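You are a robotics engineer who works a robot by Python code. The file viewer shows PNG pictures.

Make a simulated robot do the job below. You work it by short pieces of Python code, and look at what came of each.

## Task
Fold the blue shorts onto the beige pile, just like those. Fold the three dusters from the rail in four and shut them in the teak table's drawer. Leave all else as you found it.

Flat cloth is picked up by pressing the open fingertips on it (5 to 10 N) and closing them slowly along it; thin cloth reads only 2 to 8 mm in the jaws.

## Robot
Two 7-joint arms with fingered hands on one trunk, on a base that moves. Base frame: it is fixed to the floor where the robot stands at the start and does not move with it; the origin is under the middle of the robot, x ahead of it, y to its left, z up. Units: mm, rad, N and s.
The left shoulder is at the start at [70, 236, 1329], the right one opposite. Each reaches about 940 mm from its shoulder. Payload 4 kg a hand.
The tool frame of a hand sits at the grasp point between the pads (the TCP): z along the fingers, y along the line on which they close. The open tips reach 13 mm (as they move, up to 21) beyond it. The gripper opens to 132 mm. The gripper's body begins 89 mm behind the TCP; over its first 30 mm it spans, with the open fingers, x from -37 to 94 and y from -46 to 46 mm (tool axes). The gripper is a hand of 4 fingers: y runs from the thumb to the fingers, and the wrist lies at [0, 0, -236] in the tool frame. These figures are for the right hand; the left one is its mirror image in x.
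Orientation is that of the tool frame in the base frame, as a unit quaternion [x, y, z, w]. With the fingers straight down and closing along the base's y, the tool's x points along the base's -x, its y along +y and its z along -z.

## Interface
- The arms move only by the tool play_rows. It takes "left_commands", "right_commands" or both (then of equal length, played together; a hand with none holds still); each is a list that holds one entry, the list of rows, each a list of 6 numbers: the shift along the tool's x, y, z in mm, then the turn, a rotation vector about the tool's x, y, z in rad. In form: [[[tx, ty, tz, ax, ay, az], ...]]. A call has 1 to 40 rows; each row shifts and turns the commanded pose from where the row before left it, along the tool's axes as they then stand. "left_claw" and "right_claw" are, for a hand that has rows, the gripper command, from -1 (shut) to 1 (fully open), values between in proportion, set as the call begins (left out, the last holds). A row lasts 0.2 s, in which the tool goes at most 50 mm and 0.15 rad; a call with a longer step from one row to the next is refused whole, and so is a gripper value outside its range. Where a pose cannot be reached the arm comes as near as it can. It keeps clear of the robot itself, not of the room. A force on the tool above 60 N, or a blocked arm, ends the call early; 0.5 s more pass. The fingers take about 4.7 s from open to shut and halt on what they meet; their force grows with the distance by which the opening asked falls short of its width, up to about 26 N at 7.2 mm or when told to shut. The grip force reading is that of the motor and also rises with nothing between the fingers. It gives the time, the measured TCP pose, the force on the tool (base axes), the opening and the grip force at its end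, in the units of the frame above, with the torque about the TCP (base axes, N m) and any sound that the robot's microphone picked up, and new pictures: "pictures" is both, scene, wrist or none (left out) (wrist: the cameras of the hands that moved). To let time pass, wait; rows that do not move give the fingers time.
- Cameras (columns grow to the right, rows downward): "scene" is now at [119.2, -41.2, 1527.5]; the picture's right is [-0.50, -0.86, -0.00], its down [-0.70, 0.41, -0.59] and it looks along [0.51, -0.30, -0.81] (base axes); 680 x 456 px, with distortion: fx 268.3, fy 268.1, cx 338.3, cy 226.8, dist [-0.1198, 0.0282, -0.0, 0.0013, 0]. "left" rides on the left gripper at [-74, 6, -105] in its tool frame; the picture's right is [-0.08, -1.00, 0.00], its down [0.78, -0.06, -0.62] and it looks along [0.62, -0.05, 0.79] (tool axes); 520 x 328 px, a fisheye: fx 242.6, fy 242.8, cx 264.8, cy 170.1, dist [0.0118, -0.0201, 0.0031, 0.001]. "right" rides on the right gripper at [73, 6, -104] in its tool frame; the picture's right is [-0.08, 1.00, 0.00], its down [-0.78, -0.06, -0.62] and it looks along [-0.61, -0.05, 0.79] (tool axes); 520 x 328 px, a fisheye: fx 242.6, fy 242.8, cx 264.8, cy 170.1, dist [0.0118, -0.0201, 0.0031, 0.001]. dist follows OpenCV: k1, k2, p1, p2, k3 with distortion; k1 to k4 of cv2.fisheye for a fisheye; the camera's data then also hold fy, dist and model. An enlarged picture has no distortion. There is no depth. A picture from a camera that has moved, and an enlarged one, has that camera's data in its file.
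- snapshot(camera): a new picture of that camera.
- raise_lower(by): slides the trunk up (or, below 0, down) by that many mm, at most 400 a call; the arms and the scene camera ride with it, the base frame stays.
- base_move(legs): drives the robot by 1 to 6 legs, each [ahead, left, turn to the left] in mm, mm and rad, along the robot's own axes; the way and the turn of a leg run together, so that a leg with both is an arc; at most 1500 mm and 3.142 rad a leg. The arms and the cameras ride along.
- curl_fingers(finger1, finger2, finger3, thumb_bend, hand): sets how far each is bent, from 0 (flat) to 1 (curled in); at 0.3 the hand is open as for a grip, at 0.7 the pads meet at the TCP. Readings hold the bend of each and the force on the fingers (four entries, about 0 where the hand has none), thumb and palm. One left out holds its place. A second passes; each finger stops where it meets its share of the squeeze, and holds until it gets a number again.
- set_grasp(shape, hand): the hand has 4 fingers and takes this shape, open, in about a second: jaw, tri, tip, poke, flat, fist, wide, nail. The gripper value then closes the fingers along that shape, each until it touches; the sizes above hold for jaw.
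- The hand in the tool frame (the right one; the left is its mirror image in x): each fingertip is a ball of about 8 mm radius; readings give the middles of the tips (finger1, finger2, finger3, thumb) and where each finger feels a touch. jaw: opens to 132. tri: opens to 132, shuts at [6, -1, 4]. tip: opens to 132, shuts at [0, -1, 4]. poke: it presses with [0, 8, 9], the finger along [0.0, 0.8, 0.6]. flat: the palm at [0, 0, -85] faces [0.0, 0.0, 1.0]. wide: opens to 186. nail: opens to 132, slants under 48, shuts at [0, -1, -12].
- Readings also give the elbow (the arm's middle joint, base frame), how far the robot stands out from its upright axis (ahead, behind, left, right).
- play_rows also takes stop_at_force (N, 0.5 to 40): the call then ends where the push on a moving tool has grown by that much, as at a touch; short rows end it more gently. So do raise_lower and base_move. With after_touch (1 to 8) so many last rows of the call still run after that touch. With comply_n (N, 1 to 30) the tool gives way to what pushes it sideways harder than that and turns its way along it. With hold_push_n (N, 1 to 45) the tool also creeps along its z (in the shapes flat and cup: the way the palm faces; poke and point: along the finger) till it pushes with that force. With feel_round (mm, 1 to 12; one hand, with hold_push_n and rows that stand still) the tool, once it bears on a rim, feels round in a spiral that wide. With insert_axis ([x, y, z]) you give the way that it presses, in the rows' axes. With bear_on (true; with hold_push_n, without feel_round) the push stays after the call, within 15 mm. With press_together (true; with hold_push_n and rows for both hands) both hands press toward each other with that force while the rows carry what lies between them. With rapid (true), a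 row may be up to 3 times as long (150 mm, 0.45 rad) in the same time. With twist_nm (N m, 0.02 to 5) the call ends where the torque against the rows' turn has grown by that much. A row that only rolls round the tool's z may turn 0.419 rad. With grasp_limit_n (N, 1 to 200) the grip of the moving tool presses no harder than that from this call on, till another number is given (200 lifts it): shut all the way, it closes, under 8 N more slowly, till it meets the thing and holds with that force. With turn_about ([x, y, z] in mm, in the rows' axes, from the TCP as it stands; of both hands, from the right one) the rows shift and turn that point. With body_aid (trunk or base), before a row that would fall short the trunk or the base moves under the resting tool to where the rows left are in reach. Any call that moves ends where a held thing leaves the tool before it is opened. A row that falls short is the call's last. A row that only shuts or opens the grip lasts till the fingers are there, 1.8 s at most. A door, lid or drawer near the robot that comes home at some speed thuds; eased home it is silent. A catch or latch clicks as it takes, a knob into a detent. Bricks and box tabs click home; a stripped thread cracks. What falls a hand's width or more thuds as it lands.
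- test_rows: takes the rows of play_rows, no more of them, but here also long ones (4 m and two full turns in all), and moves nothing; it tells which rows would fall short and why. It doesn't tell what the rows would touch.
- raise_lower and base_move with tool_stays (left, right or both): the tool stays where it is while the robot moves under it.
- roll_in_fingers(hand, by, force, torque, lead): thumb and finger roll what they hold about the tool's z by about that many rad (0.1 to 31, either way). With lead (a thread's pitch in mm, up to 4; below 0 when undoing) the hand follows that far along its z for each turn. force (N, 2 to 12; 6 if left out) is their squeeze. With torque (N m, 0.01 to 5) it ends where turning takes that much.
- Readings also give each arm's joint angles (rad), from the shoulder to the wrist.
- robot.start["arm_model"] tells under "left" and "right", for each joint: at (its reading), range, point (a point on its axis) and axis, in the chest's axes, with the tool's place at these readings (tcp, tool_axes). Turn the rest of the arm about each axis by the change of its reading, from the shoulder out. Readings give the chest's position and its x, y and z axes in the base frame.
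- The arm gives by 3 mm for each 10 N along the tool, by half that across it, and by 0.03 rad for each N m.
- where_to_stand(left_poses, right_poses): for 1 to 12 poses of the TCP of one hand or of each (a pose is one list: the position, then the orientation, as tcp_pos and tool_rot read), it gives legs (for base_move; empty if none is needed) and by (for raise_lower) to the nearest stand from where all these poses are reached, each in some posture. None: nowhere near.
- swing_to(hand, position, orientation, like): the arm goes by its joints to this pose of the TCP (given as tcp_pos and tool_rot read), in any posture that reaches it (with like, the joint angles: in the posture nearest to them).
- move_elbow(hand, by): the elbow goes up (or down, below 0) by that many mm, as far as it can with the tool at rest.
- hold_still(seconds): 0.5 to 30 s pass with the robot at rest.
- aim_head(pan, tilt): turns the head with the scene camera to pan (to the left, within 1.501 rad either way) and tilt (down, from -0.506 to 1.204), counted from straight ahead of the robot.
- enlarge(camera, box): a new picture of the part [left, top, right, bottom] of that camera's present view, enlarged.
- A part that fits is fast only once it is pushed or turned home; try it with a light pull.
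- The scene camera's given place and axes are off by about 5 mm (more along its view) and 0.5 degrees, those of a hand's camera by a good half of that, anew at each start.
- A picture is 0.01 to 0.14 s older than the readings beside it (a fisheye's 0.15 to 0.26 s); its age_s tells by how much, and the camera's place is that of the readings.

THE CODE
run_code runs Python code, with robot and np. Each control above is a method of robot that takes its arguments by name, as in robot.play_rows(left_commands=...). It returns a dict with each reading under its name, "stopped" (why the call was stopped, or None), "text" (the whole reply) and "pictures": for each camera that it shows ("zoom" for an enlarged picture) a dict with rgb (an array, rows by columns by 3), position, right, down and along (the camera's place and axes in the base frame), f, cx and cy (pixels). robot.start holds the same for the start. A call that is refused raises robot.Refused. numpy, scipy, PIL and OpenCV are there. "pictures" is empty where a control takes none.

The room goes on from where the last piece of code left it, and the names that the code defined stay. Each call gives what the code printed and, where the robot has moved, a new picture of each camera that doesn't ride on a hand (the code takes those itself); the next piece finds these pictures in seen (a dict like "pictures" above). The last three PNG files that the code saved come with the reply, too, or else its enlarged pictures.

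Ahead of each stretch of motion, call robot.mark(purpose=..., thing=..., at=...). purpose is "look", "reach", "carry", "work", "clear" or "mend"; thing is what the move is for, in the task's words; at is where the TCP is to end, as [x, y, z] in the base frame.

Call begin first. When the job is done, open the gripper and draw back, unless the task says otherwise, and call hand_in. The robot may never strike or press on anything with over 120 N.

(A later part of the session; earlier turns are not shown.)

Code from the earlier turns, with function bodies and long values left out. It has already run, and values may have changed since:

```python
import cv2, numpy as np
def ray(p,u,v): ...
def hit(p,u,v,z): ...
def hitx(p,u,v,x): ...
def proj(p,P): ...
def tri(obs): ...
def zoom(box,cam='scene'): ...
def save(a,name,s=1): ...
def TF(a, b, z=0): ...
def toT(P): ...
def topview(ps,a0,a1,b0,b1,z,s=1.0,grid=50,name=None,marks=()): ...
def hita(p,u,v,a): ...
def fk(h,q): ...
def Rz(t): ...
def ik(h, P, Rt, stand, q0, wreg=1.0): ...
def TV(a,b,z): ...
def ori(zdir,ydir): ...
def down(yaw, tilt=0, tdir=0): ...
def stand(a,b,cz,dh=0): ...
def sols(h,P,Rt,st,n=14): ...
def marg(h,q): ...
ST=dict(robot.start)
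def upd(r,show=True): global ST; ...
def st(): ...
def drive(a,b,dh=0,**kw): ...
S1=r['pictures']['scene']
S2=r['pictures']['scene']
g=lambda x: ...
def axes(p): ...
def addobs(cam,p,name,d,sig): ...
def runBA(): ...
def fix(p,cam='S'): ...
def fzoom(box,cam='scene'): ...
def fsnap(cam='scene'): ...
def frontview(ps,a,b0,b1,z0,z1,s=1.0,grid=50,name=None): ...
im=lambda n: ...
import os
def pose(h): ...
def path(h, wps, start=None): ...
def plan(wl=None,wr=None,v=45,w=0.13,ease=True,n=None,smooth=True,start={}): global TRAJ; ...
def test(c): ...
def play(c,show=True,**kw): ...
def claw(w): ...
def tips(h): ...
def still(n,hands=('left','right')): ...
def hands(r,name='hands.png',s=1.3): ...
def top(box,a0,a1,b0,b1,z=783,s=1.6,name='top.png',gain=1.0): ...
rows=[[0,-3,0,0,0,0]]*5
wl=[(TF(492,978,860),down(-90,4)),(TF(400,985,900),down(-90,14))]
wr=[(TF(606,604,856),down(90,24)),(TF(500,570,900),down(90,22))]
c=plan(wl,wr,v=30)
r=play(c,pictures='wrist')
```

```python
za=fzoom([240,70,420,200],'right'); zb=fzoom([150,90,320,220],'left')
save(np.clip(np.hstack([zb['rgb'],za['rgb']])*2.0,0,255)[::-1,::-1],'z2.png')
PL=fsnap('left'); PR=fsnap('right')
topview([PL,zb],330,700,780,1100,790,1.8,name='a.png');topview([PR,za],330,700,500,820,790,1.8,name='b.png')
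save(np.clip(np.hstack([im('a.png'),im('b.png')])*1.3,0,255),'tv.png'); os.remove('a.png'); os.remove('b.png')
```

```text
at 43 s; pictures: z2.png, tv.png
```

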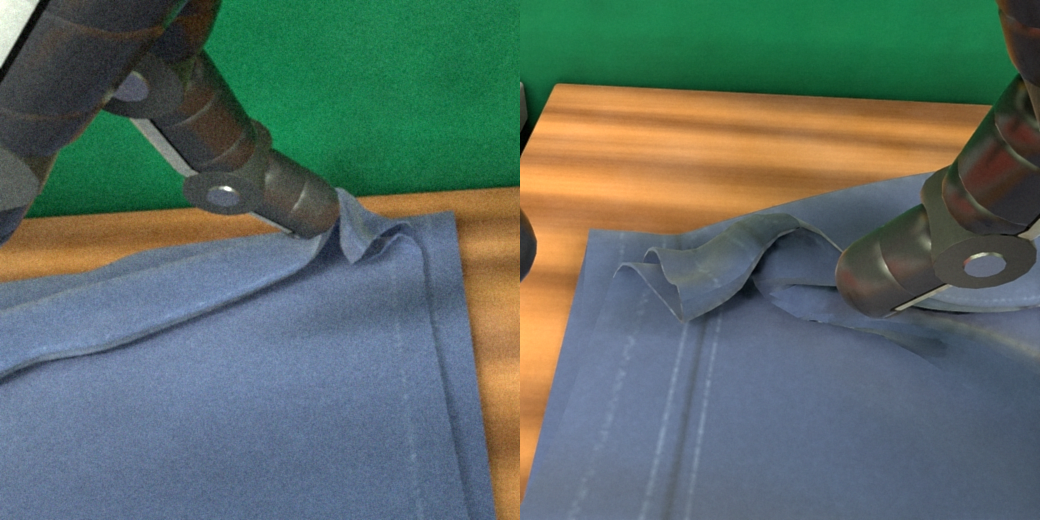

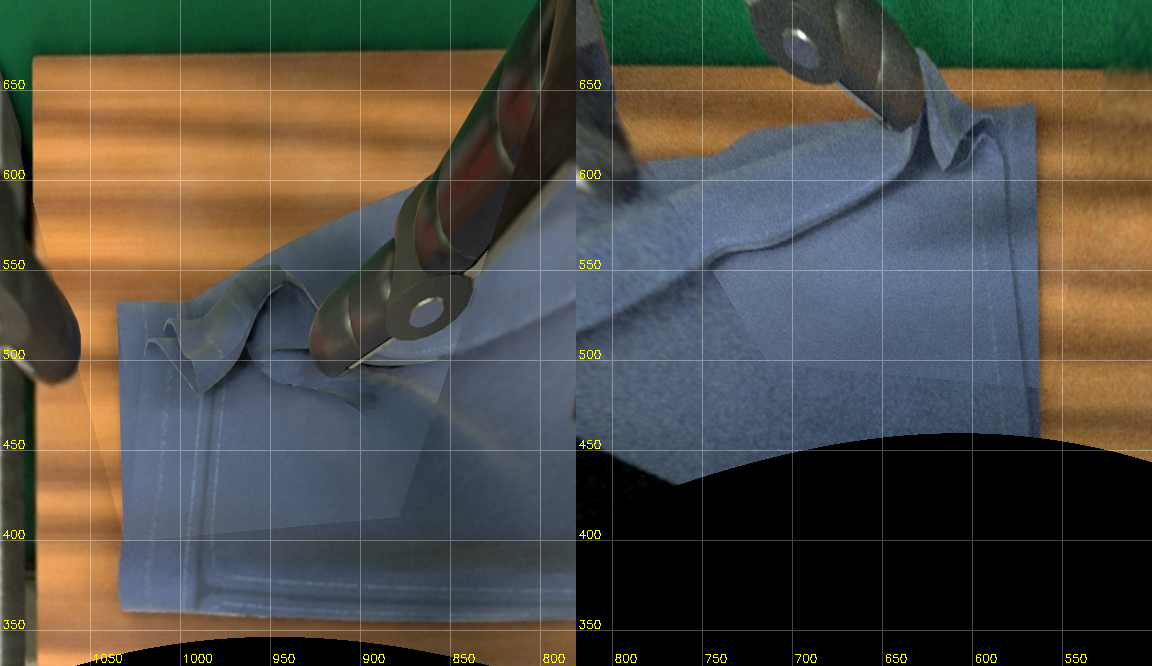

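```python
robot.mark(purpose='mend',thing='blue shorts',at=TF(672,665,803).tolist())
wl=[(TF(432,945,845),down(-86,8)),(TF(447,932,807),down(-85,6))]
wr=[(TF(525,650,845),down(106,20)),(TF(543,672,804),down(112,20))]
c=plan(wl,wr,v=25); test(c); r=play(c,left_claw=claw(90),right_claw=claw(110),pictures='wrist'); hands(r)
print(tips('left'),tips('right'))
```

```text
9 rows: every row is in reach
left fingertips at the last pose, as now bent (base frame): [[1135.0, 109.0, 816.0], [1163.0, 169.0, 802.0], [1180.0, 104.0, 822.0], [1167.0, 246.0, 803.0]]
right fingertips at the last pose, as now bent (base frame): [[1176.0, 30.0, 794.0], [1217.0, -27.0, 793.0], [1218.0, 41.0, 808.0], [1234.0, -103.0, 804.0]]
t=45.7 stopped=None base=[582.1, 106.0, -0.142] T=[-116.   749.1] cz=1328
  left T [445.9 932.6 806.9] F [0.2, -0.1, 0.7] w 89.7 g 0.0 q [0.24, -0.03, -0.06, 1.55, -0.21, -1.68, -1.21] elb [ 64.  972.8 998.1]
  right T [542.7 671.8 804.2] F [-0.3, -0.7, 1.8] w 109.5 g 0.0 q [1.43, 0.15, -2.15, 1.14, -0.79, -0.19, 0.68] elb [ 293.2  486.4 1262. ]
[[430.1 831.2 814.9]
 [451.4 880.4 801.2]
 [476.2 833.7 821.9]
 [442.2 986.4 802.7]] [[483.1 757.5 795.7]
 [522.7 730.1 791.7]
 [522.6 774.  810.7]
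 [567.3 611.3 808.8]]
at 46 s; pictures: scene, hands.png
```

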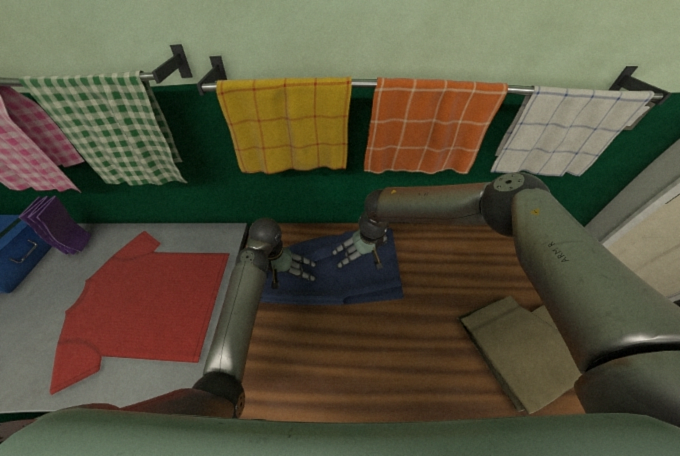

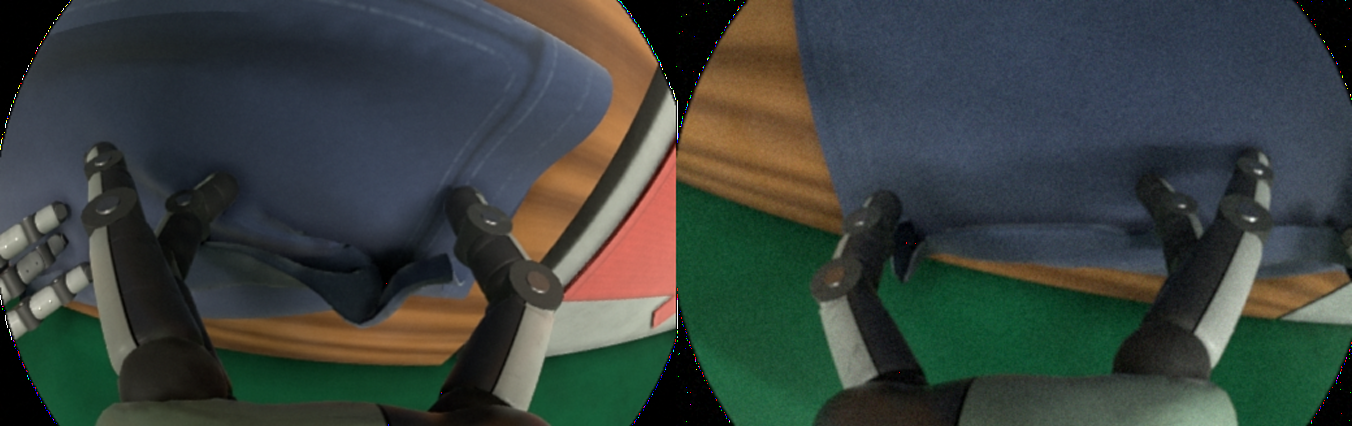

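```python
def dn(yaw,tilt):
    # lean about the closing axis, fingers leaning toward +a side
    td=yaw-90 if np.cos(np.radians(yaw-90))>=0 else yaw+90
    return down(yaw,tilt,td)
wl=[(TF(462,934,806),dn(-85,6)),(TF(505,940,806),dn(-82,8))]
wr=[(TF(555,672,803),dn(112,20)),(TF(605,672,803),dn(110,22))]
c=plan(wl,wr,v=10); test(c); r=play(c,pictures='wrist'); hands(r)
print(tips('left'),tips('right'))
_=top([225,195,445,335],280,720,480,1100,786,1.8)
```

```text
9 rows: every row is in reach
left fingertips at the last pose, as now bent (base frame): [[1200.0, 107.0, 813.0], [1225.0, 153.0, 800.0], [1245.0, 104.0, 822.0], [1225.0, 260.0, 802.0]]
right fingertips at the last pose, as now bent (base frame): [[1239.0, 22.0, 804.0], [1274.0, -10.0, 797.0], [1280.0, 31.0, 821.0], [1300.0, -136.0, 798.0]]
t=47.9 stopped=None base=[582.1, 106.0, -0.142] T=[-116.   749.1] cz=1328
  left T [505.7 940.  806.6] F [-1.0, -0.3, 1.3] w 91.5 g 0.2 q [0.39, -0.01, -0.08, 1.34, -0.18, -1.59, -1.17] elb [ 113.8  978.8 1018.9]
  right T [605.7 672.5 801.8] F [0.4, 0.0, -0.2] w 111.0 g 0.0 q [1.36, 0.12, -2.12, 0.85, -0.66, 0.0, 0.53] elb [ 289.4  498.9 1240.9]
[[495.3 837.9 813.7]
 [514.4 886.3 801.8]
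 [540.9 842.8 822.1]
 [499.2 993.6 802.5]] [[546.6 758.9 803.6]
 [586.2 732.1 796.7]
 [586.  773.1 821.4]
 [630.  611.8 798.9]]
at 48 s; pictures: scene, hands.png, top.png
```

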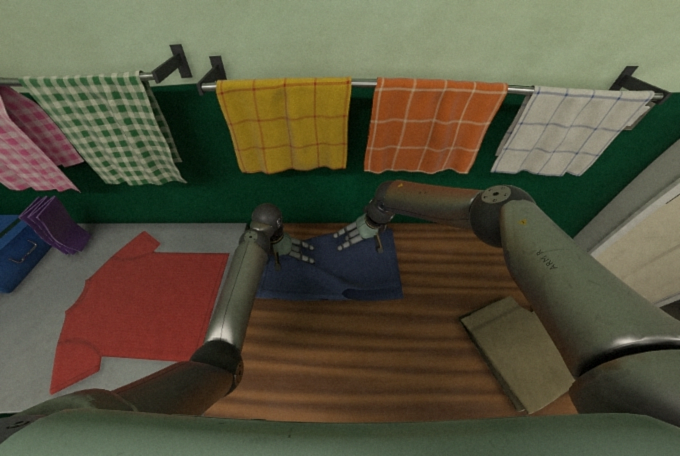

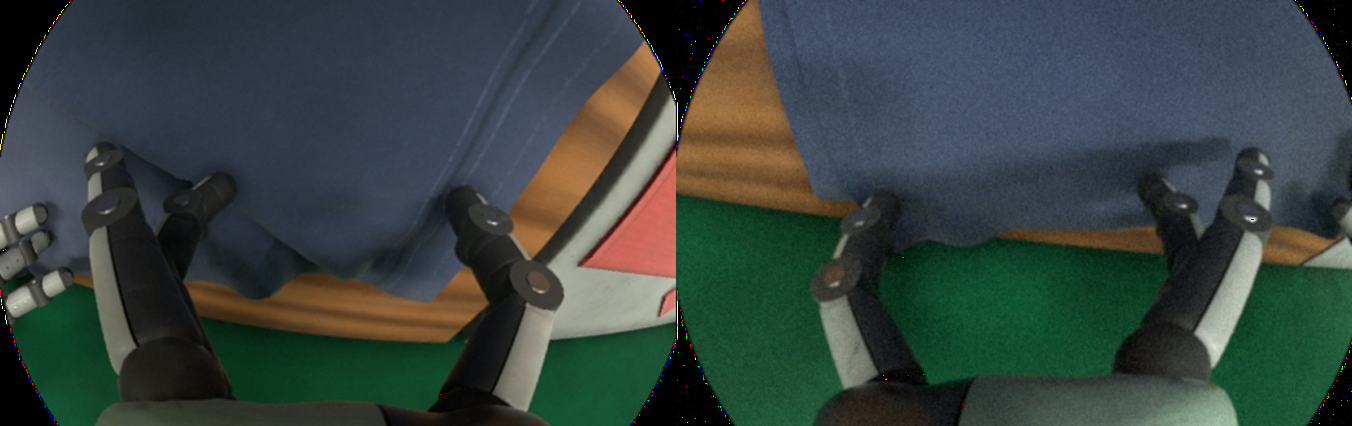

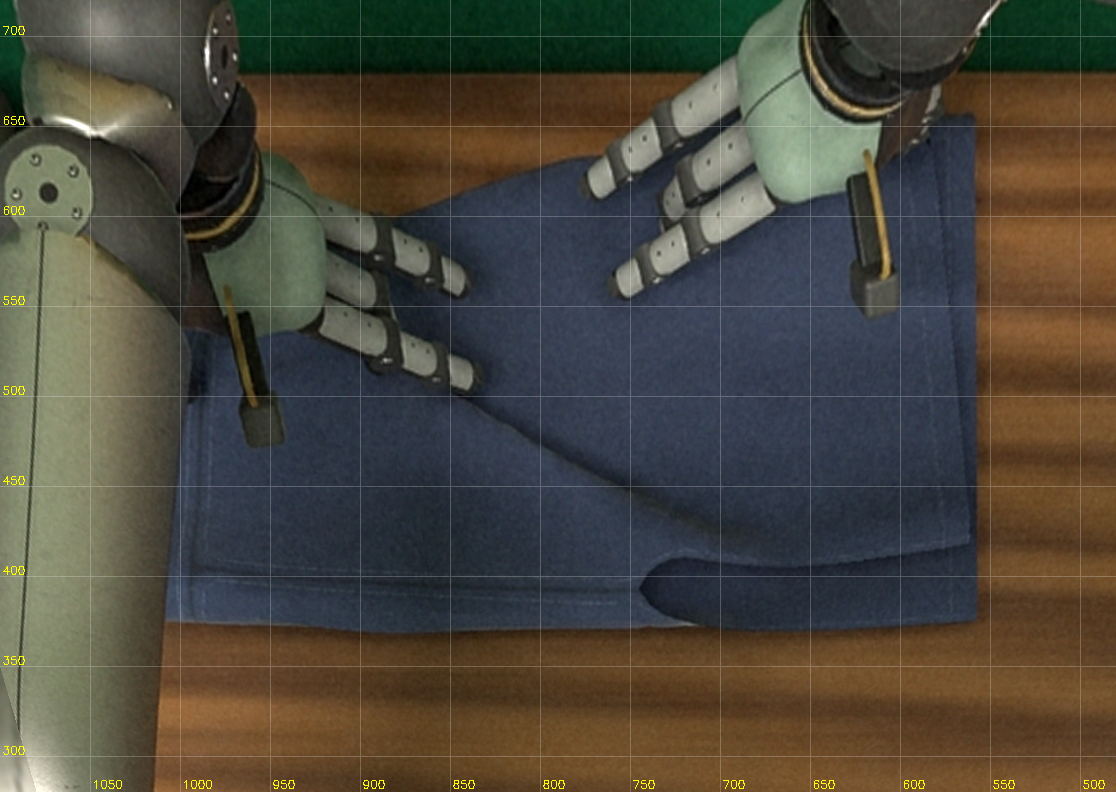

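```python
robot.mark(purpose='mend',thing='blue shorts',at=TF(410,660,800).tolist())
wl=[(TF(502,942,832),dn(-84,8)),(TF(452,945,830),dn(-90,8))]
wr=[(TF(595,670,832),dn(106,22)),(TF(470,660,830),dn(90,12))]
c=plan(wl,wr,v=25); r=play(c,pictures='wrist'); hands(r)
S_,z_=top([225,195,445,335],280,720,480,1100,786,1.8)
PL=fix(r['pictures']['left'],'L'); PR=fix(r['pictures']['right'],'R')
za=fzoom([100,90,420,250],'right'); zb=fzoom([100,90,420,250],'left')
save(np.clip(np.vstack([zb['rgb'][120:400],za['rgb'][120:400]])*1.8,0,255),'z2.png',1.6)
```

```text
t=50.4 stopped=None base=[582.1, 106.0, -0.142] T=[-116.   749.1] cz=1328
  left T [451.7 944.7 829.5] F [0.3, 0.2, 0.5] w 90.6 g 0.0 q [0.24, -0.04, -0.02, 1.61, -0.28, -1.71, -1.27] elb [ 65.2 972.1 999. ]
  right T [469.2 659.1 830.6] F [0.4, 0.6, -0.5] w 111.0 g 0.0 q [1.44, 0.3, -2.0, 1.42, -1.0, -0.24, 1.11] elb [ 287.2  437.  1273. ]
at 50 s; pictures: scene, hands.png, top.png, z2.png
```

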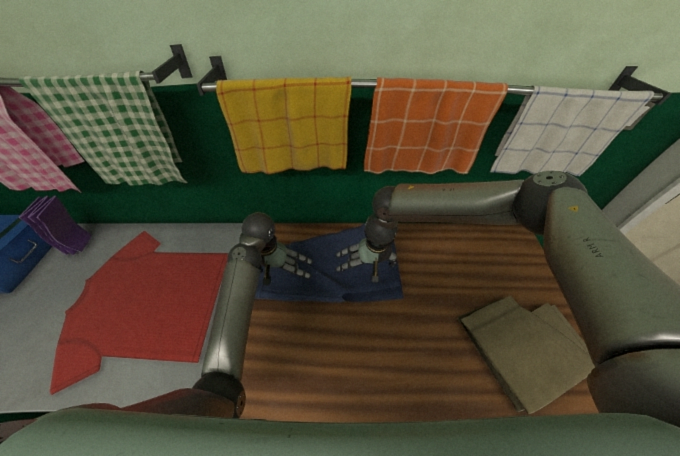

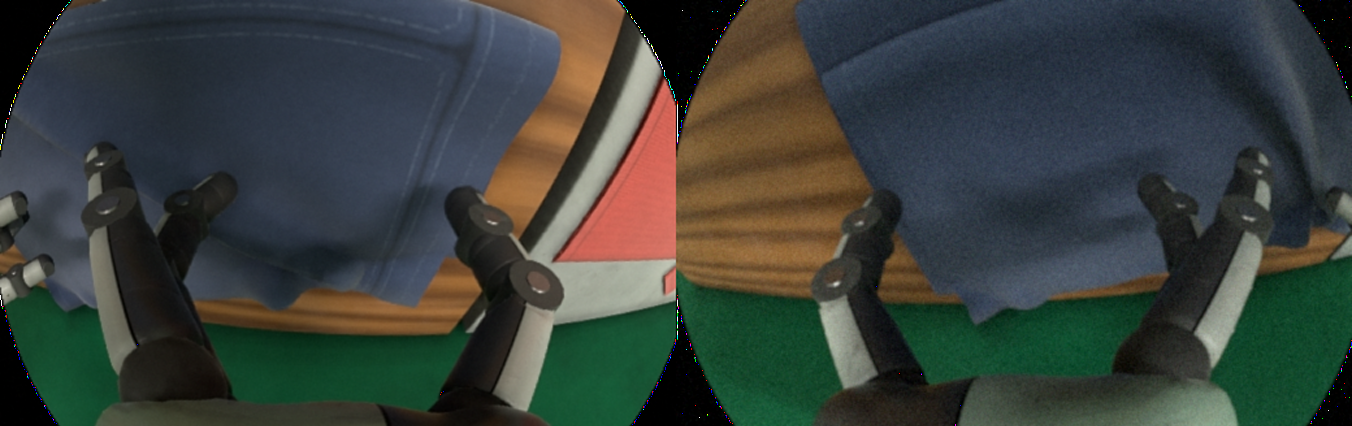

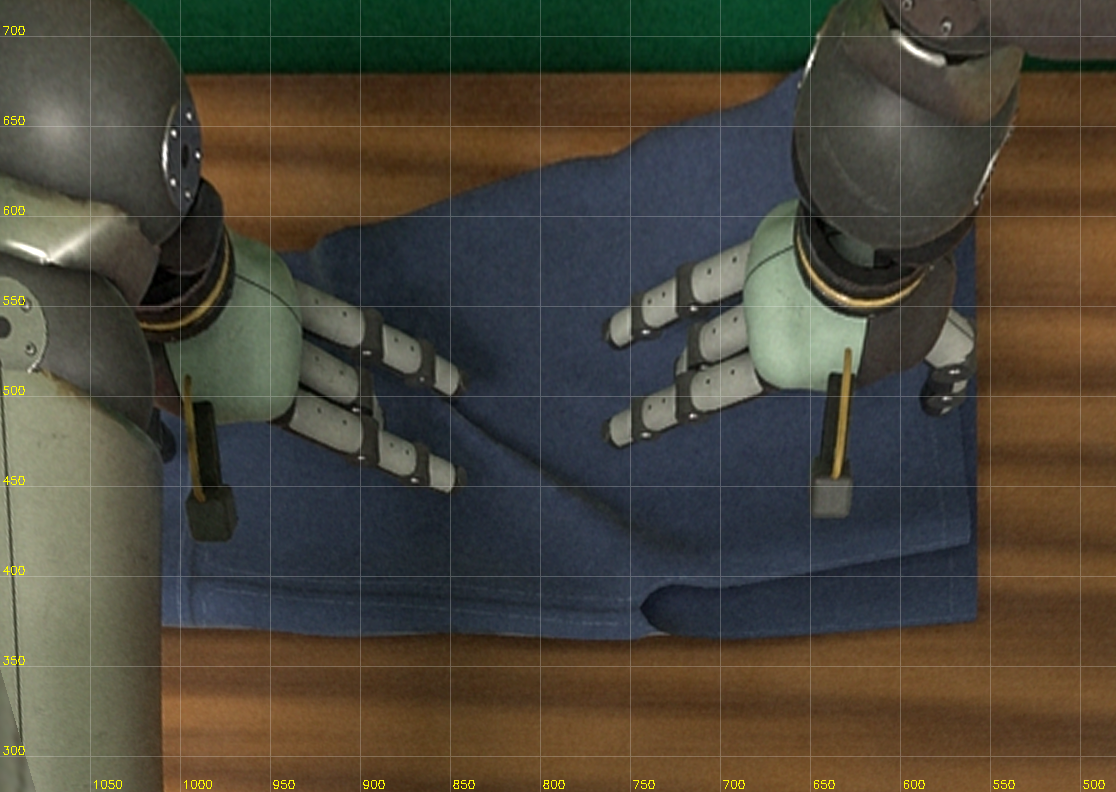

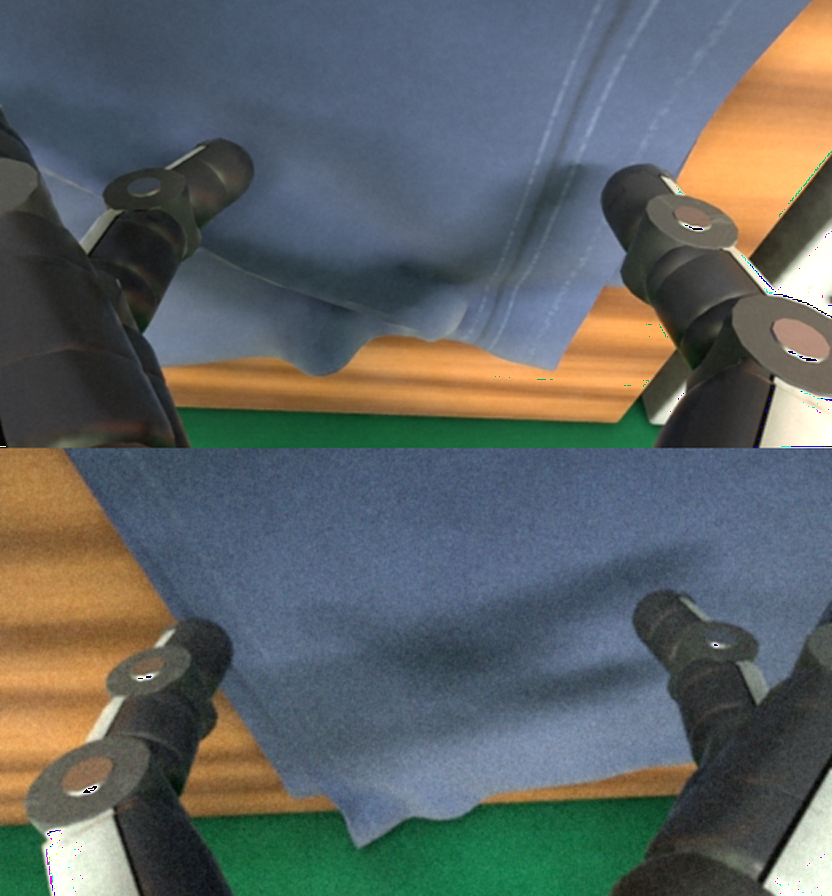

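```python
def hands(r,name='hands.png',s=1.3):
    ims=[r['pictures'][h]['rgb'] for h in('left','right') if h in r['pictures']]
    save(np.clip(np.hstack(ims)*1.3,0,255).astype(np.uint8),name,s)
c=plan([(TF(455,945,804),dn(-90,8))],[(TF(472,659,801),dn(90,12))],v=14,ease=False); play(c,show=False)
r=play(still(5),hold_push_n=2); print(tips('left')[[1,3]],tips('right')[[1,3]])
def shift(h,d): 
    p,Rm=pose(h); return (p+np.array(d),Rm)
c=plan([shift('left',TV(-20,0,0))],[shift('right',TV(-20,0,0))],v=6,ease=False); r=play(c,pictures='wrist'); hands(r)
S_,z_=top([225,195,445,335],280,720,480,1100,786,1.8)
```

```text
t=52.9 stopped=None base=[582.1, 106.0, -0.142] T=[-116.   749.1] cz=1328
  left T [454.4 945.  802.9] F [0.6, -0.4, 1.9] w 90.9 g 0.0 q [0.24, -0.02, -0.03, 1.54, -0.28, -1.63, -1.26] elb [ 64.4 979.  998. ]
  right T [472.5 659.5 797.7] F [-0.2, 0.3, 0.8] w 111.0 g 0.0 q [1.38, 0.27, -2.02, 1.33, -0.94, -0.25, 1.06] elb [ 285.6  446.8 1250.9]
[[455.3 892.8 798.1]
 [454.6 999.8 799.3]] [[473.7 722.2 792.8]
 [474.  594.2 793.9]]
t=54.6 stopped=None base=[582.1, 106.0, -0.142] T=[-116.   749.1] cz=1328
  left T [434.8 945.5 802.9] F [0.8, -0.2, 1.3] w 90.0 g 0.1 q [0.18, -0.02, -0.03, 1.61, -0.28, -1.65, -1.25] elb [ 45.2 977.1 992. ]
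  right T [453.2 659.7 797.1] F [1.0, 0.7, 1.5] w 110.1 g 0.0 q [1.38, 0.3, -2.01, 1.41, -0.95, -0.29, 1.1] elb [ 283.   437.4 1251.1]
at 55 s; pictures: scene, hands.png, top.png
```

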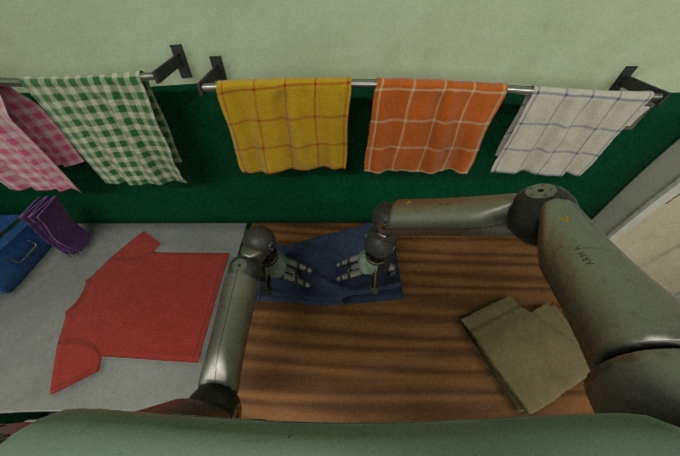

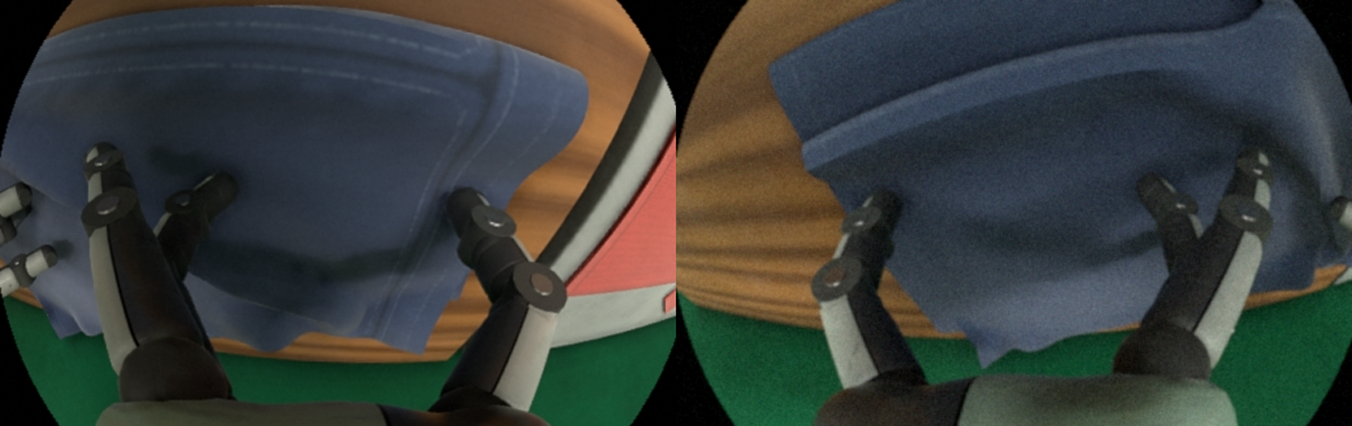

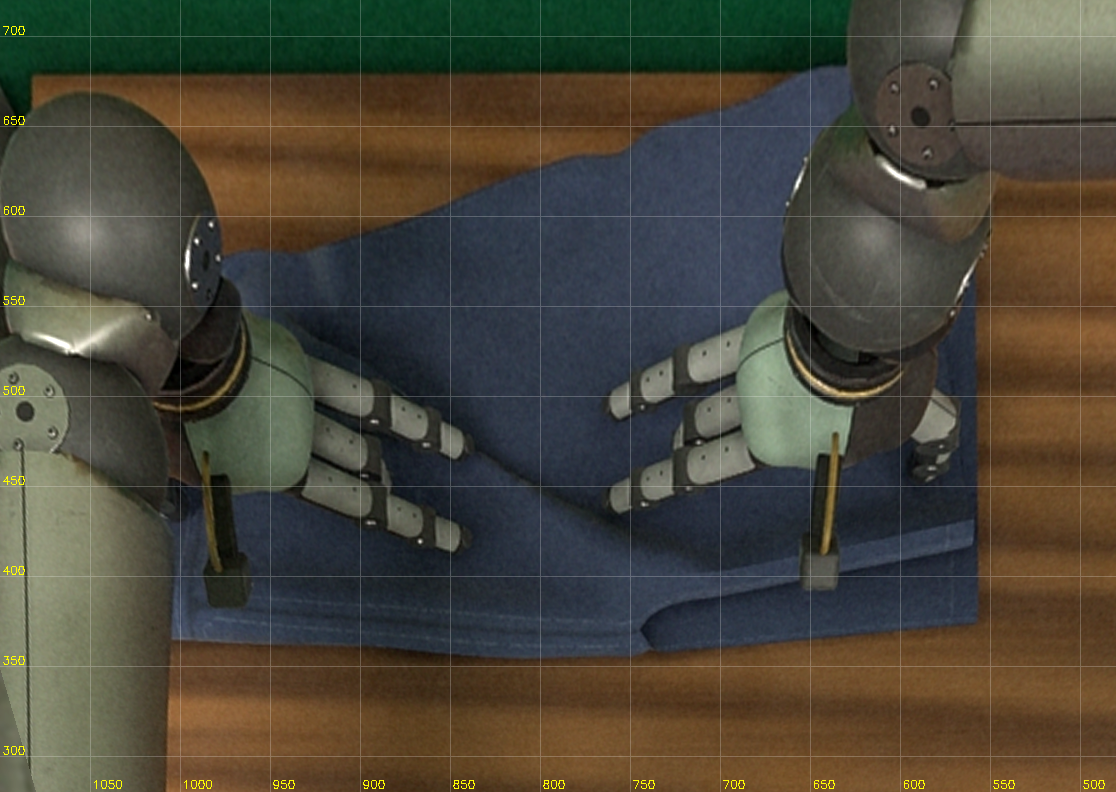

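```python
def segd(p1,q1,p2,q2):
    t=np.linspace(0,1,9); A=p1+np.outer(t,q1-p1); B=p2+np.outer(t,q2-p2)
    return np.linalg.norm(A[:,None]-B[None],axis=2).min()
def caps(h,pts,P,Rt):
    s=1 if h=='right' else -1
    return [(pts[1],pts[3],60),(pts[3],pts[4],45),(pts[4],pts[5],45),(pts[5],P-Rt[:,2]*100,45),(P-Rt[:,2]*104,P-Rt[:,2]*104+s*Rt[:,0]*80,20)]
def clear(cl,cr): return min(segd(a[0],a[1],b[0],b[1])-a[2]-b[2] for a in cl for b in cr)
ql=np.array(ST['left_joint angles']); qr=np.array(ST['right_joint angles'])
for (ac,bc,dh) in [(-116,749,0),(-116,650,0.25),(-116,600,0.4),(-140,600,0.4),(-140,550,0.5),(-116,680,0.35)]:
  for tl,tr in ((10,20),(15,25)):
    s_=stand(ac,bc,1328,dh)
    Pl,Rl=TF(390,771,797),dn(-90,tl); Pr,Rr=TF(597,771,795),dn(90,tr)
    a=ik('left',Pl,Rl,s_,ql,2); b=ik('right',Pr,Rr,s_,qr,2)
    print(ac,bc,dh,tl,tr,'L',np.round(a[0],2).tolist(),round(a[1],1),'R',np.round(b[0],2).tolist(),round(b[1],1),'gap',round(clear(caps('left',a[3],Pl,Rl),caps('right',b[3],Pr,Rr))))
topview([fix(S1),fix(S2)],-900,800,-900,700,0,0.6,grid=100,name='floor.png');
```

```text
-116 749 0 10 20 L [0.19, -0.02, -0.54, 1.59, -0.13, -1.61, -0.9] 0.0 R [1.23, -0.37, -2.55, 0.29, -0.71, 0.33, 1.13] 0.6 gap 14
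-116 749 0 15 25 L [0.19, 0.06, -0.63, 1.64, -0.08, -1.55, -0.86] 0.0 R [1.26, -0.23, -2.14, 0.51, -0.78, -0.09, 0.92] 0.1 gap 42
-116 650 0.25 10 20 L [0.24, -0.08, -0.51, 1.49, -0.22, -1.58, -1.08] 0.0 R [1.27, -0.18, -2.21, 0.42, -0.86, 0.07, 1.09] 0.1 gap 42
-116 650 0.25 15 25 L [0.21, -0.02, -0.57, 1.56, -0.18, -1.5, -1.06] 0.0 R [1.27, -0.08, -2.04, 0.61, -0.85, -0.21, 1.05] 0.1 gap 58
-116 600 0.4 10 20 L [0.3, -0.14, -0.51, 1.39, -0.26, -1.54, -1.18] 0.0 R [1.28, -0.05, -2.06, 0.5, -0.91, -0.06, 1.1] 0.1 gap 53
-116 600 0.4 15 25 L [0.26, -0.08, -0.56, 1.46, -0.23, -1.47, -1.16] 0.0 R [1.28, 0.02, -2.01, 0.67, -0.88, -0.25, 1.14] 0.0 gap 58
-140 600 0.4 10 20 L [0.37, -0.17, -0.51, 1.28, -0.24, -1.51, -1.19] 0.0 R [1.25, -0.19, -2.55, 0.27, -0.76, 0.36, 1.35] 0.9 gap 19
-140 600 0.4 15 25 L [0.32, -0.12, -0.55, 1.36, -0.21, -1.44, -1.18] 0.0 R [1.25, -0.08, -2.08, 0.42, -0.85, -0.1, 1.08] 0.1 gap 50
-140 550 0.5 10 20 L [0.42, -0.2, -0.48, 1.19, -0.27, -1.48, -1.28] 0.0 R [1.24, -0.16, -2.55, 0.24, -0.77, 0.37, 1.4] 4.8 gap 20
-140 550 0.5 15 25 L [0.37, -0.16, -0.51, 1.27, -0.26, -1.41, -1.27] 0.0 R [1.15, -0.06, -1.49, 0.24, -0.83, -0.47, 0.62] 0.3 gap 58
-116 680 0.35 10 20 L [0.31, -0.17, -0.66, 1.36, -0.19, -1.54, -1.06] 0.0 R [1.32, 0.18, -2.01, 0.86, -0.89, -0.2, 1.11] 0.0 gap 53
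-116 680 0.35 15 25 L [0.28, -0.1, -0.73, 1.43, -0.14, -1.47, -1.04] 0.0 R [1.32, 0.21, -2.02, 0.96, -0.85, -0.33, 1.15] 0.0 gap 58
at 55 s; pictures: floor.png
```

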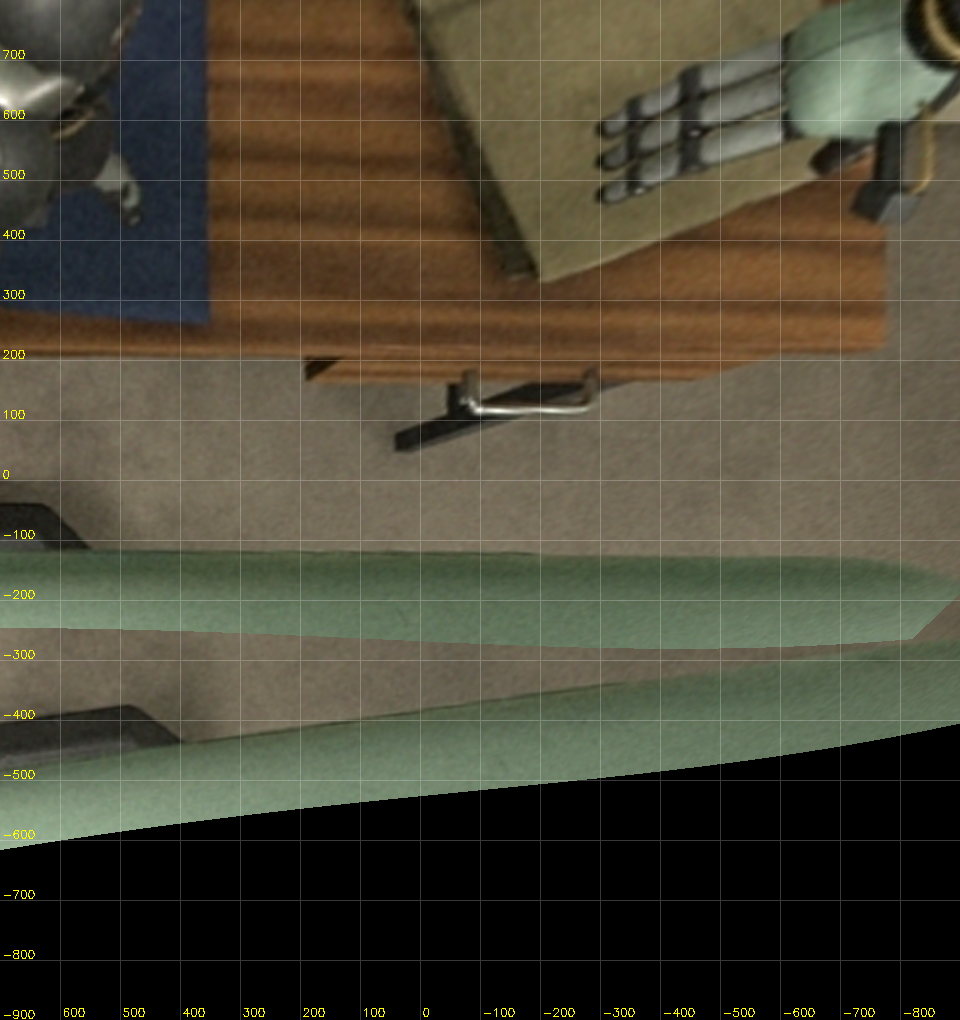

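```python
def pre(P,Rt,st_):
    # pose to hold now so that it is (P,Rt) once the base stands at st_
    x,y,hd=ST['robot x, y, heading']; Rr=Rz(hd-st_[2])
    return (np.array([x,y,0])+Rr@(np.array(P)-np.array([st_[0],st_[1],0])), Rr@Rt)
robot.mark(purpose='reach',thing='blue shorts',at=TF(595,771,797).tolist())
sN=stand(-116,680,1328,0.35)
fl=pre(TF(386,771,845),dn(-90,12),sN); fr=pre(TF(582,771,845),dn(90,20),sN)
wl=[(TF(433,935,838),dn(-91,8)),fl]; wr=[(TF(458,657,835),dn(89,13)),fr]
c=plan(wl,wr,v=40); test(c); r=play(c,left_claw=claw(60),right_claw=claw(60))
S_,z_=top([225,195,445,335],280,720,480,1100,786,1.8)
```

```text
11 rows: left hand would fall short: row 11 (row 11: the arm would meet the robot's body; short by 22.0 mm and 0.017 rad; the last pose is in reach with the trunk moved by -400.0 mm; with body_aid the robot looks for a place from which the rows are in reach)
left fingertips at the last pose, as now bent (base frame): [[997.0, -128.0, 851.0], [1042.0, -99.0, 841.0], [1035.0, -151.0, 863.0], [1093.0, -4.0, 842.0]]
right fingertips at the last pose, as now bent (base frame): [[1266.0, -42.0, 848.0], [1271.0, -89.0, 840.0], [1304.0, -62.0, 864.0], [1210.0, -202.0, 841.0]]
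t=57.7 stopped=None base=[582.1, 106.0, -0.142] T=[-116.   749.1] cz=1329
  left T [389.7 683.  845.5] F [0.5, 0.2, 0.5] w 59.7 g 0.0 q [0.26, -0.13, -0.65, 1.58, -0.03, -1.66, -1.21] elb [  66.3  922.4 1006.2]
  right T [570.4 593.9 844.9] F [0.6, -0.6, -0.6] w 59.7 g 0.1 q [1.42, 0.26, -1.97, 1.1, -1.0, -0.26, 1.21] elb [ 289.   450.4 1267.9]
at 58 s; pictures: scene, top.png
```

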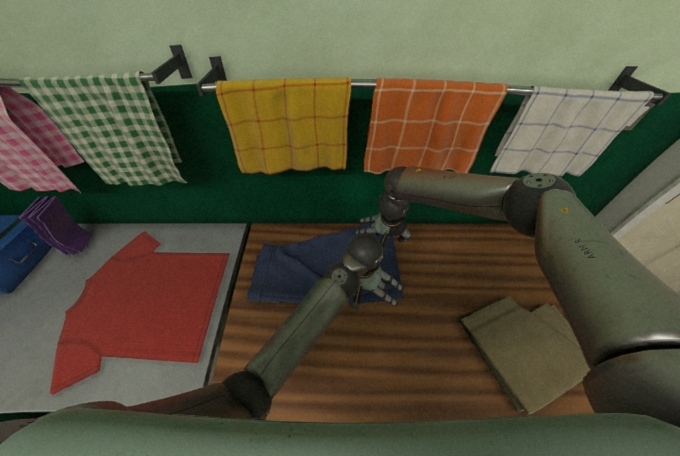

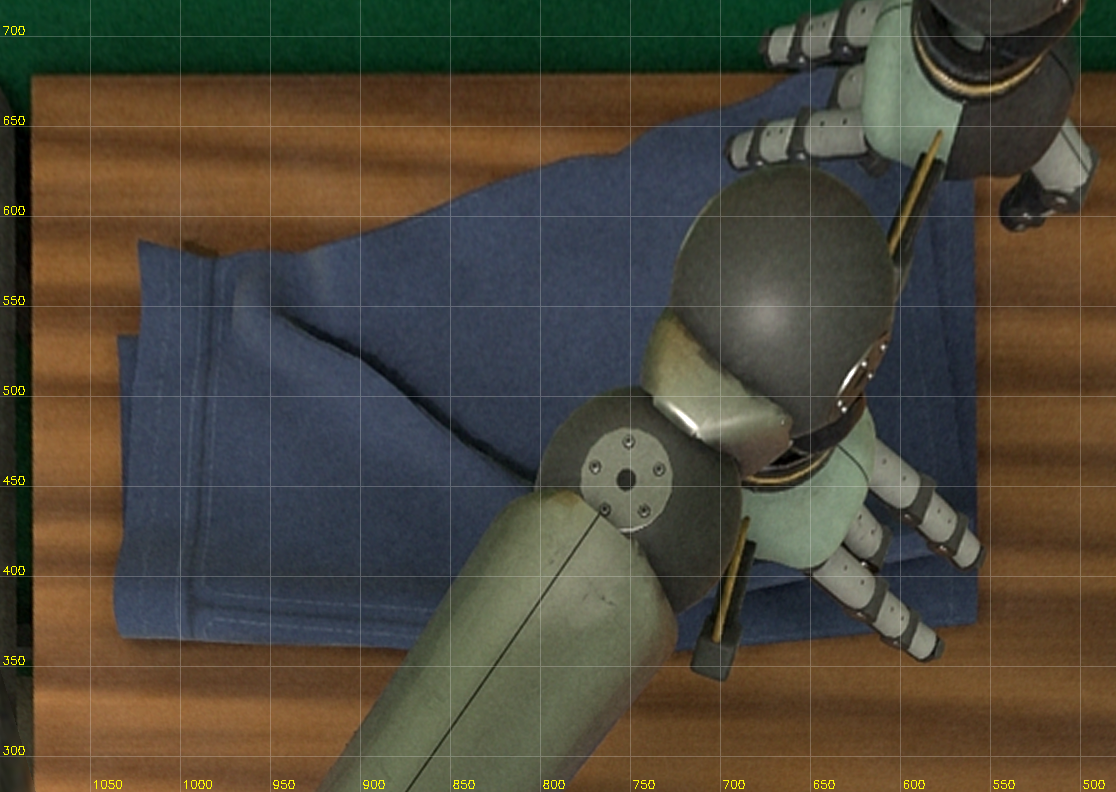

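```python
r=drive(-116,680,0.35)
def ok(c):
    r=robot.test_rows(**{k:[v[0][:40]] for k,v in c.items()}); t=r['text'].split('\n')[0]
    good=t.startswith('every row is in reach'); print(len(next(iter(c.values()))[0]),'rows:',t[:400]); return good
for tl,tr,al in ((12,20,388),(20,20,388),(25,18,385),(25,15,385)):
    c=plan([(TF(al-2,771,806),dn(-90,tl))],[(TF(597,771,803),dn(90,tr))],v=20); print(tl,tr,end=' '); ok(c)
PL=fsnap('left'); PR=fsnap('right'); save(np.clip(np.hstack([PL['rgb'],PR['rgb']])*1.3,0,255).astype(np.uint8),'hands.png',1.3)
topview([PL],330,680,620,940,790,1.8,name='a.png');topview([PR],330,680,620,940,788,1.8,name='b.png')
save(np.clip(np.hstack([im('a.png'),im('b.png')])*1.3,0,255),'tv.png'); os.remove('a.png'); os.remove('b.png')
```

```text
t=59.2 stopped=None base=[572.0, 40.7, 0.208] T=[-116.7  683.1] cz=1329
  left T [382.1 793.6 845.5] F [0.1, 0.1, 0.5] w 59.7 g 0.0 q [0.26, -0.13, -0.65, 1.58, -0.03, -1.66, -1.21] elb [  -4.2  906.5 1006.1]
  right T [582.9 771.9 844.3] F [0.3, 0.1, -0.3] w 59.7 g 0.0 q [1.42, 0.26, -1.97, 1.09, -1.0, -0.26, 1.21] elb [ 367.3  540.2 1266.9]
12 20 5 rows: left hand would fall short: row 3, 4, 5 (row 3: the arm would meet the robot's body; short by 9.0 mm and 0.0 rad; another posture of the arm reaches the last pose; with body_aid the robot looks for a place from which the rows are in reach)
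20 20 5 rows: every row is in reach
25 18 5 rows: every row is in reach
25 15 5 rows: every row is in reach
at 59 s; pictures: scene, hands.png, tv.png
```

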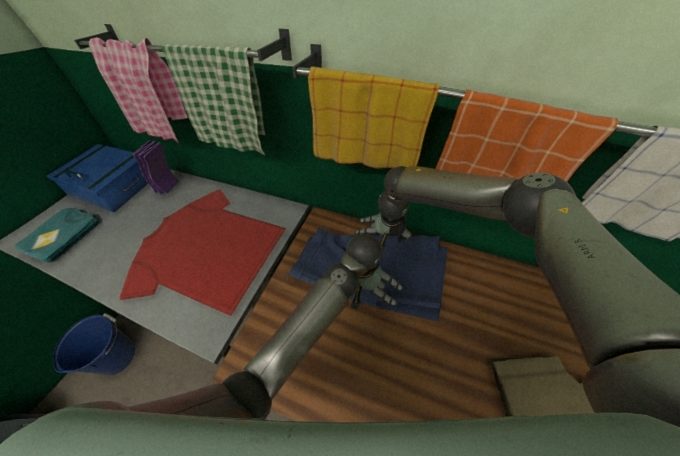

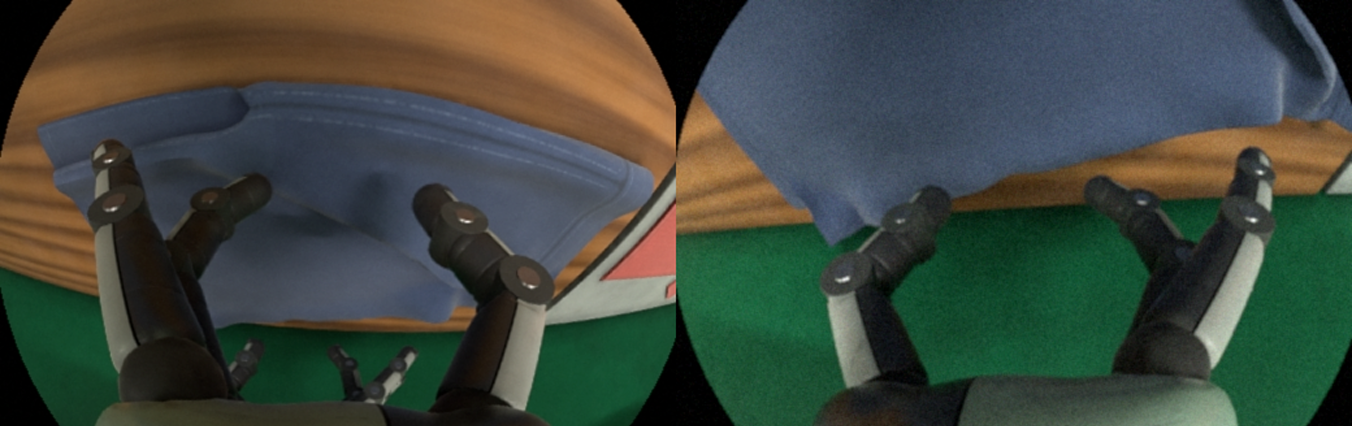

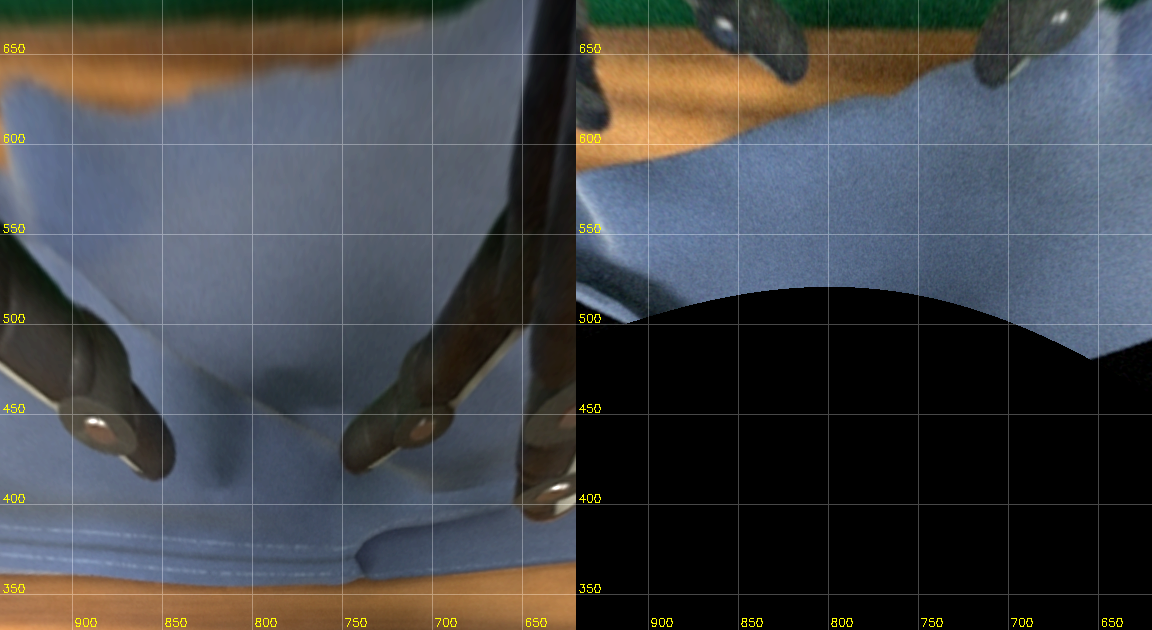

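```python
c=plan([(TF(391,776,806),dn(-90,23))],[(TF(596,776,802),dn(90,18))],v=18)
if ok(c):
    play(c,show=False)
    r=play(still(7),hold_push_n=9,pictures='wrist'); print(tips('left'),tips('right')); hands(r)
```

```text
5 rows: every row is in reach
t=62.9 stopped=None base=[571.9, 40.6, 0.208] T=[-116.8  682.9] cz=1329
  left T [393.8 774.8 801.8] F [-2.3, 0.5, 8.6] w 59.7 g 0.0 q [0.26, -0.01, -0.83, 1.53, 0.03, -1.35, -1.09] elb [ -19.9  938.6 1000. ]
  right T [598.2 777.1 795.7] F [-2.2, 0.4, 9.6] w 60.0 g 0.0 q [1.31, 0.14, -1.99, 0.78, -0.91, -0.15, 1.07] elb [ 348.9  577.1 1229.1]
[[368.1 672.7 804.4]
 [396.4 737.4 797.8]
 [410.  671.6 822.6]
 [395.3 814.6 798.2]] [[572.6 878.5 800.2]
 [599.  814.  791. ]
 [616.4 878.4 812.2]
 [599.2 737.1 792.7]]
at 63 s; pictures: scene, hands.png
```

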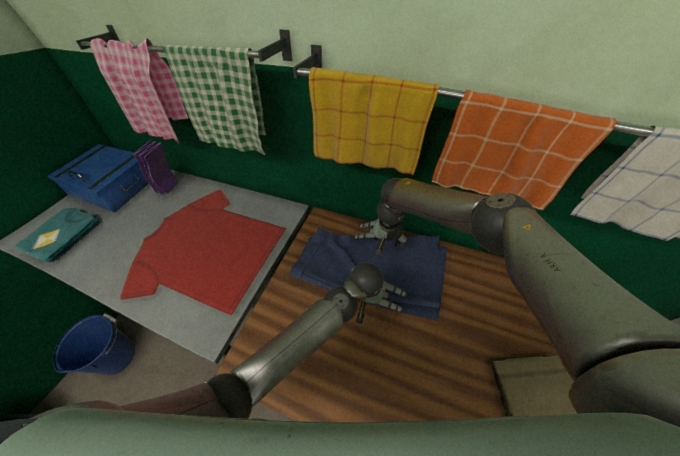

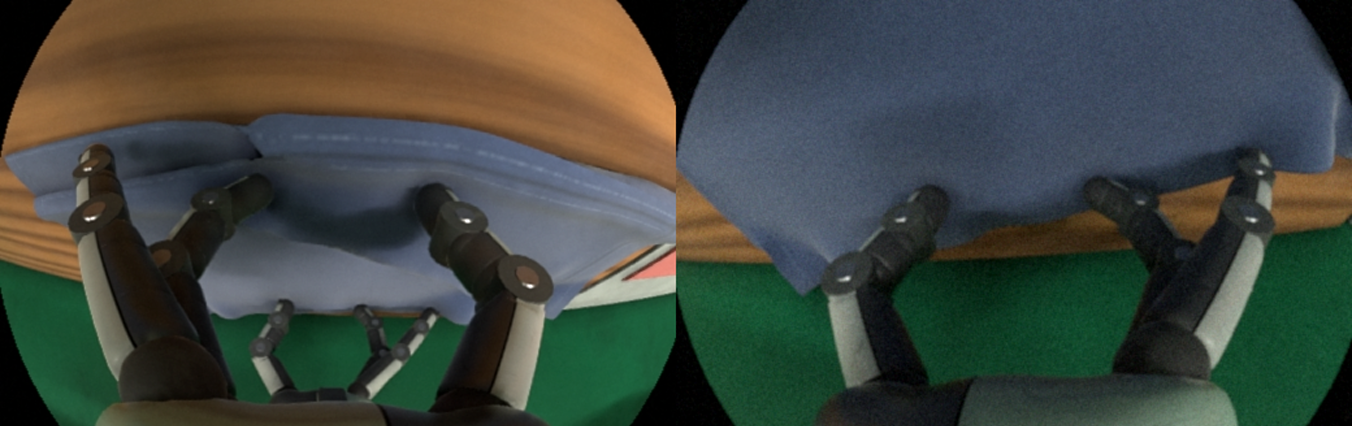

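```python
r=play(still(15),hold_push_n=9,left_claw=-1,right_claw=-1,pictures='wrist')
za=fzoom([170,60,360,250],'right'); zb=fzoom([170,60,360,250],'left')
save(np.clip(np.hstack([zb['rgb'],za['rgb']])*1.8,0,255).astype(np.uint8),'z.png'); hands(r)
z=fzoom([280,205,460,330]); save(np.clip(z['rgb']*1.8,0,255).astype(np.uint8),'z3.png')
```

```text
t=70.0 stopped=None base=[571.9, 40.6, 0.208] T=[-116.8  682.9] cz=1329
  left T [395.8 774.4 801. ] F [-0.2, 0.7, 8.8] w 18.0 g 25.9 q [0.26, -0.02, -0.82, 1.53, 0.02, -1.35, -1.1] elb [-20.8 937.5 998.9]
  right T [599.7 776.9 794.7] F [0.2, 0.5, 8.3] w 18.0 g 26.0 q [1.31, 0.15, -1.99, 0.78, -0.9, -0.15, 1.07] elb [ 349.   576.1 1228.2]
at 70 s; pictures: scene, z.png, hands.png, z3.png
```

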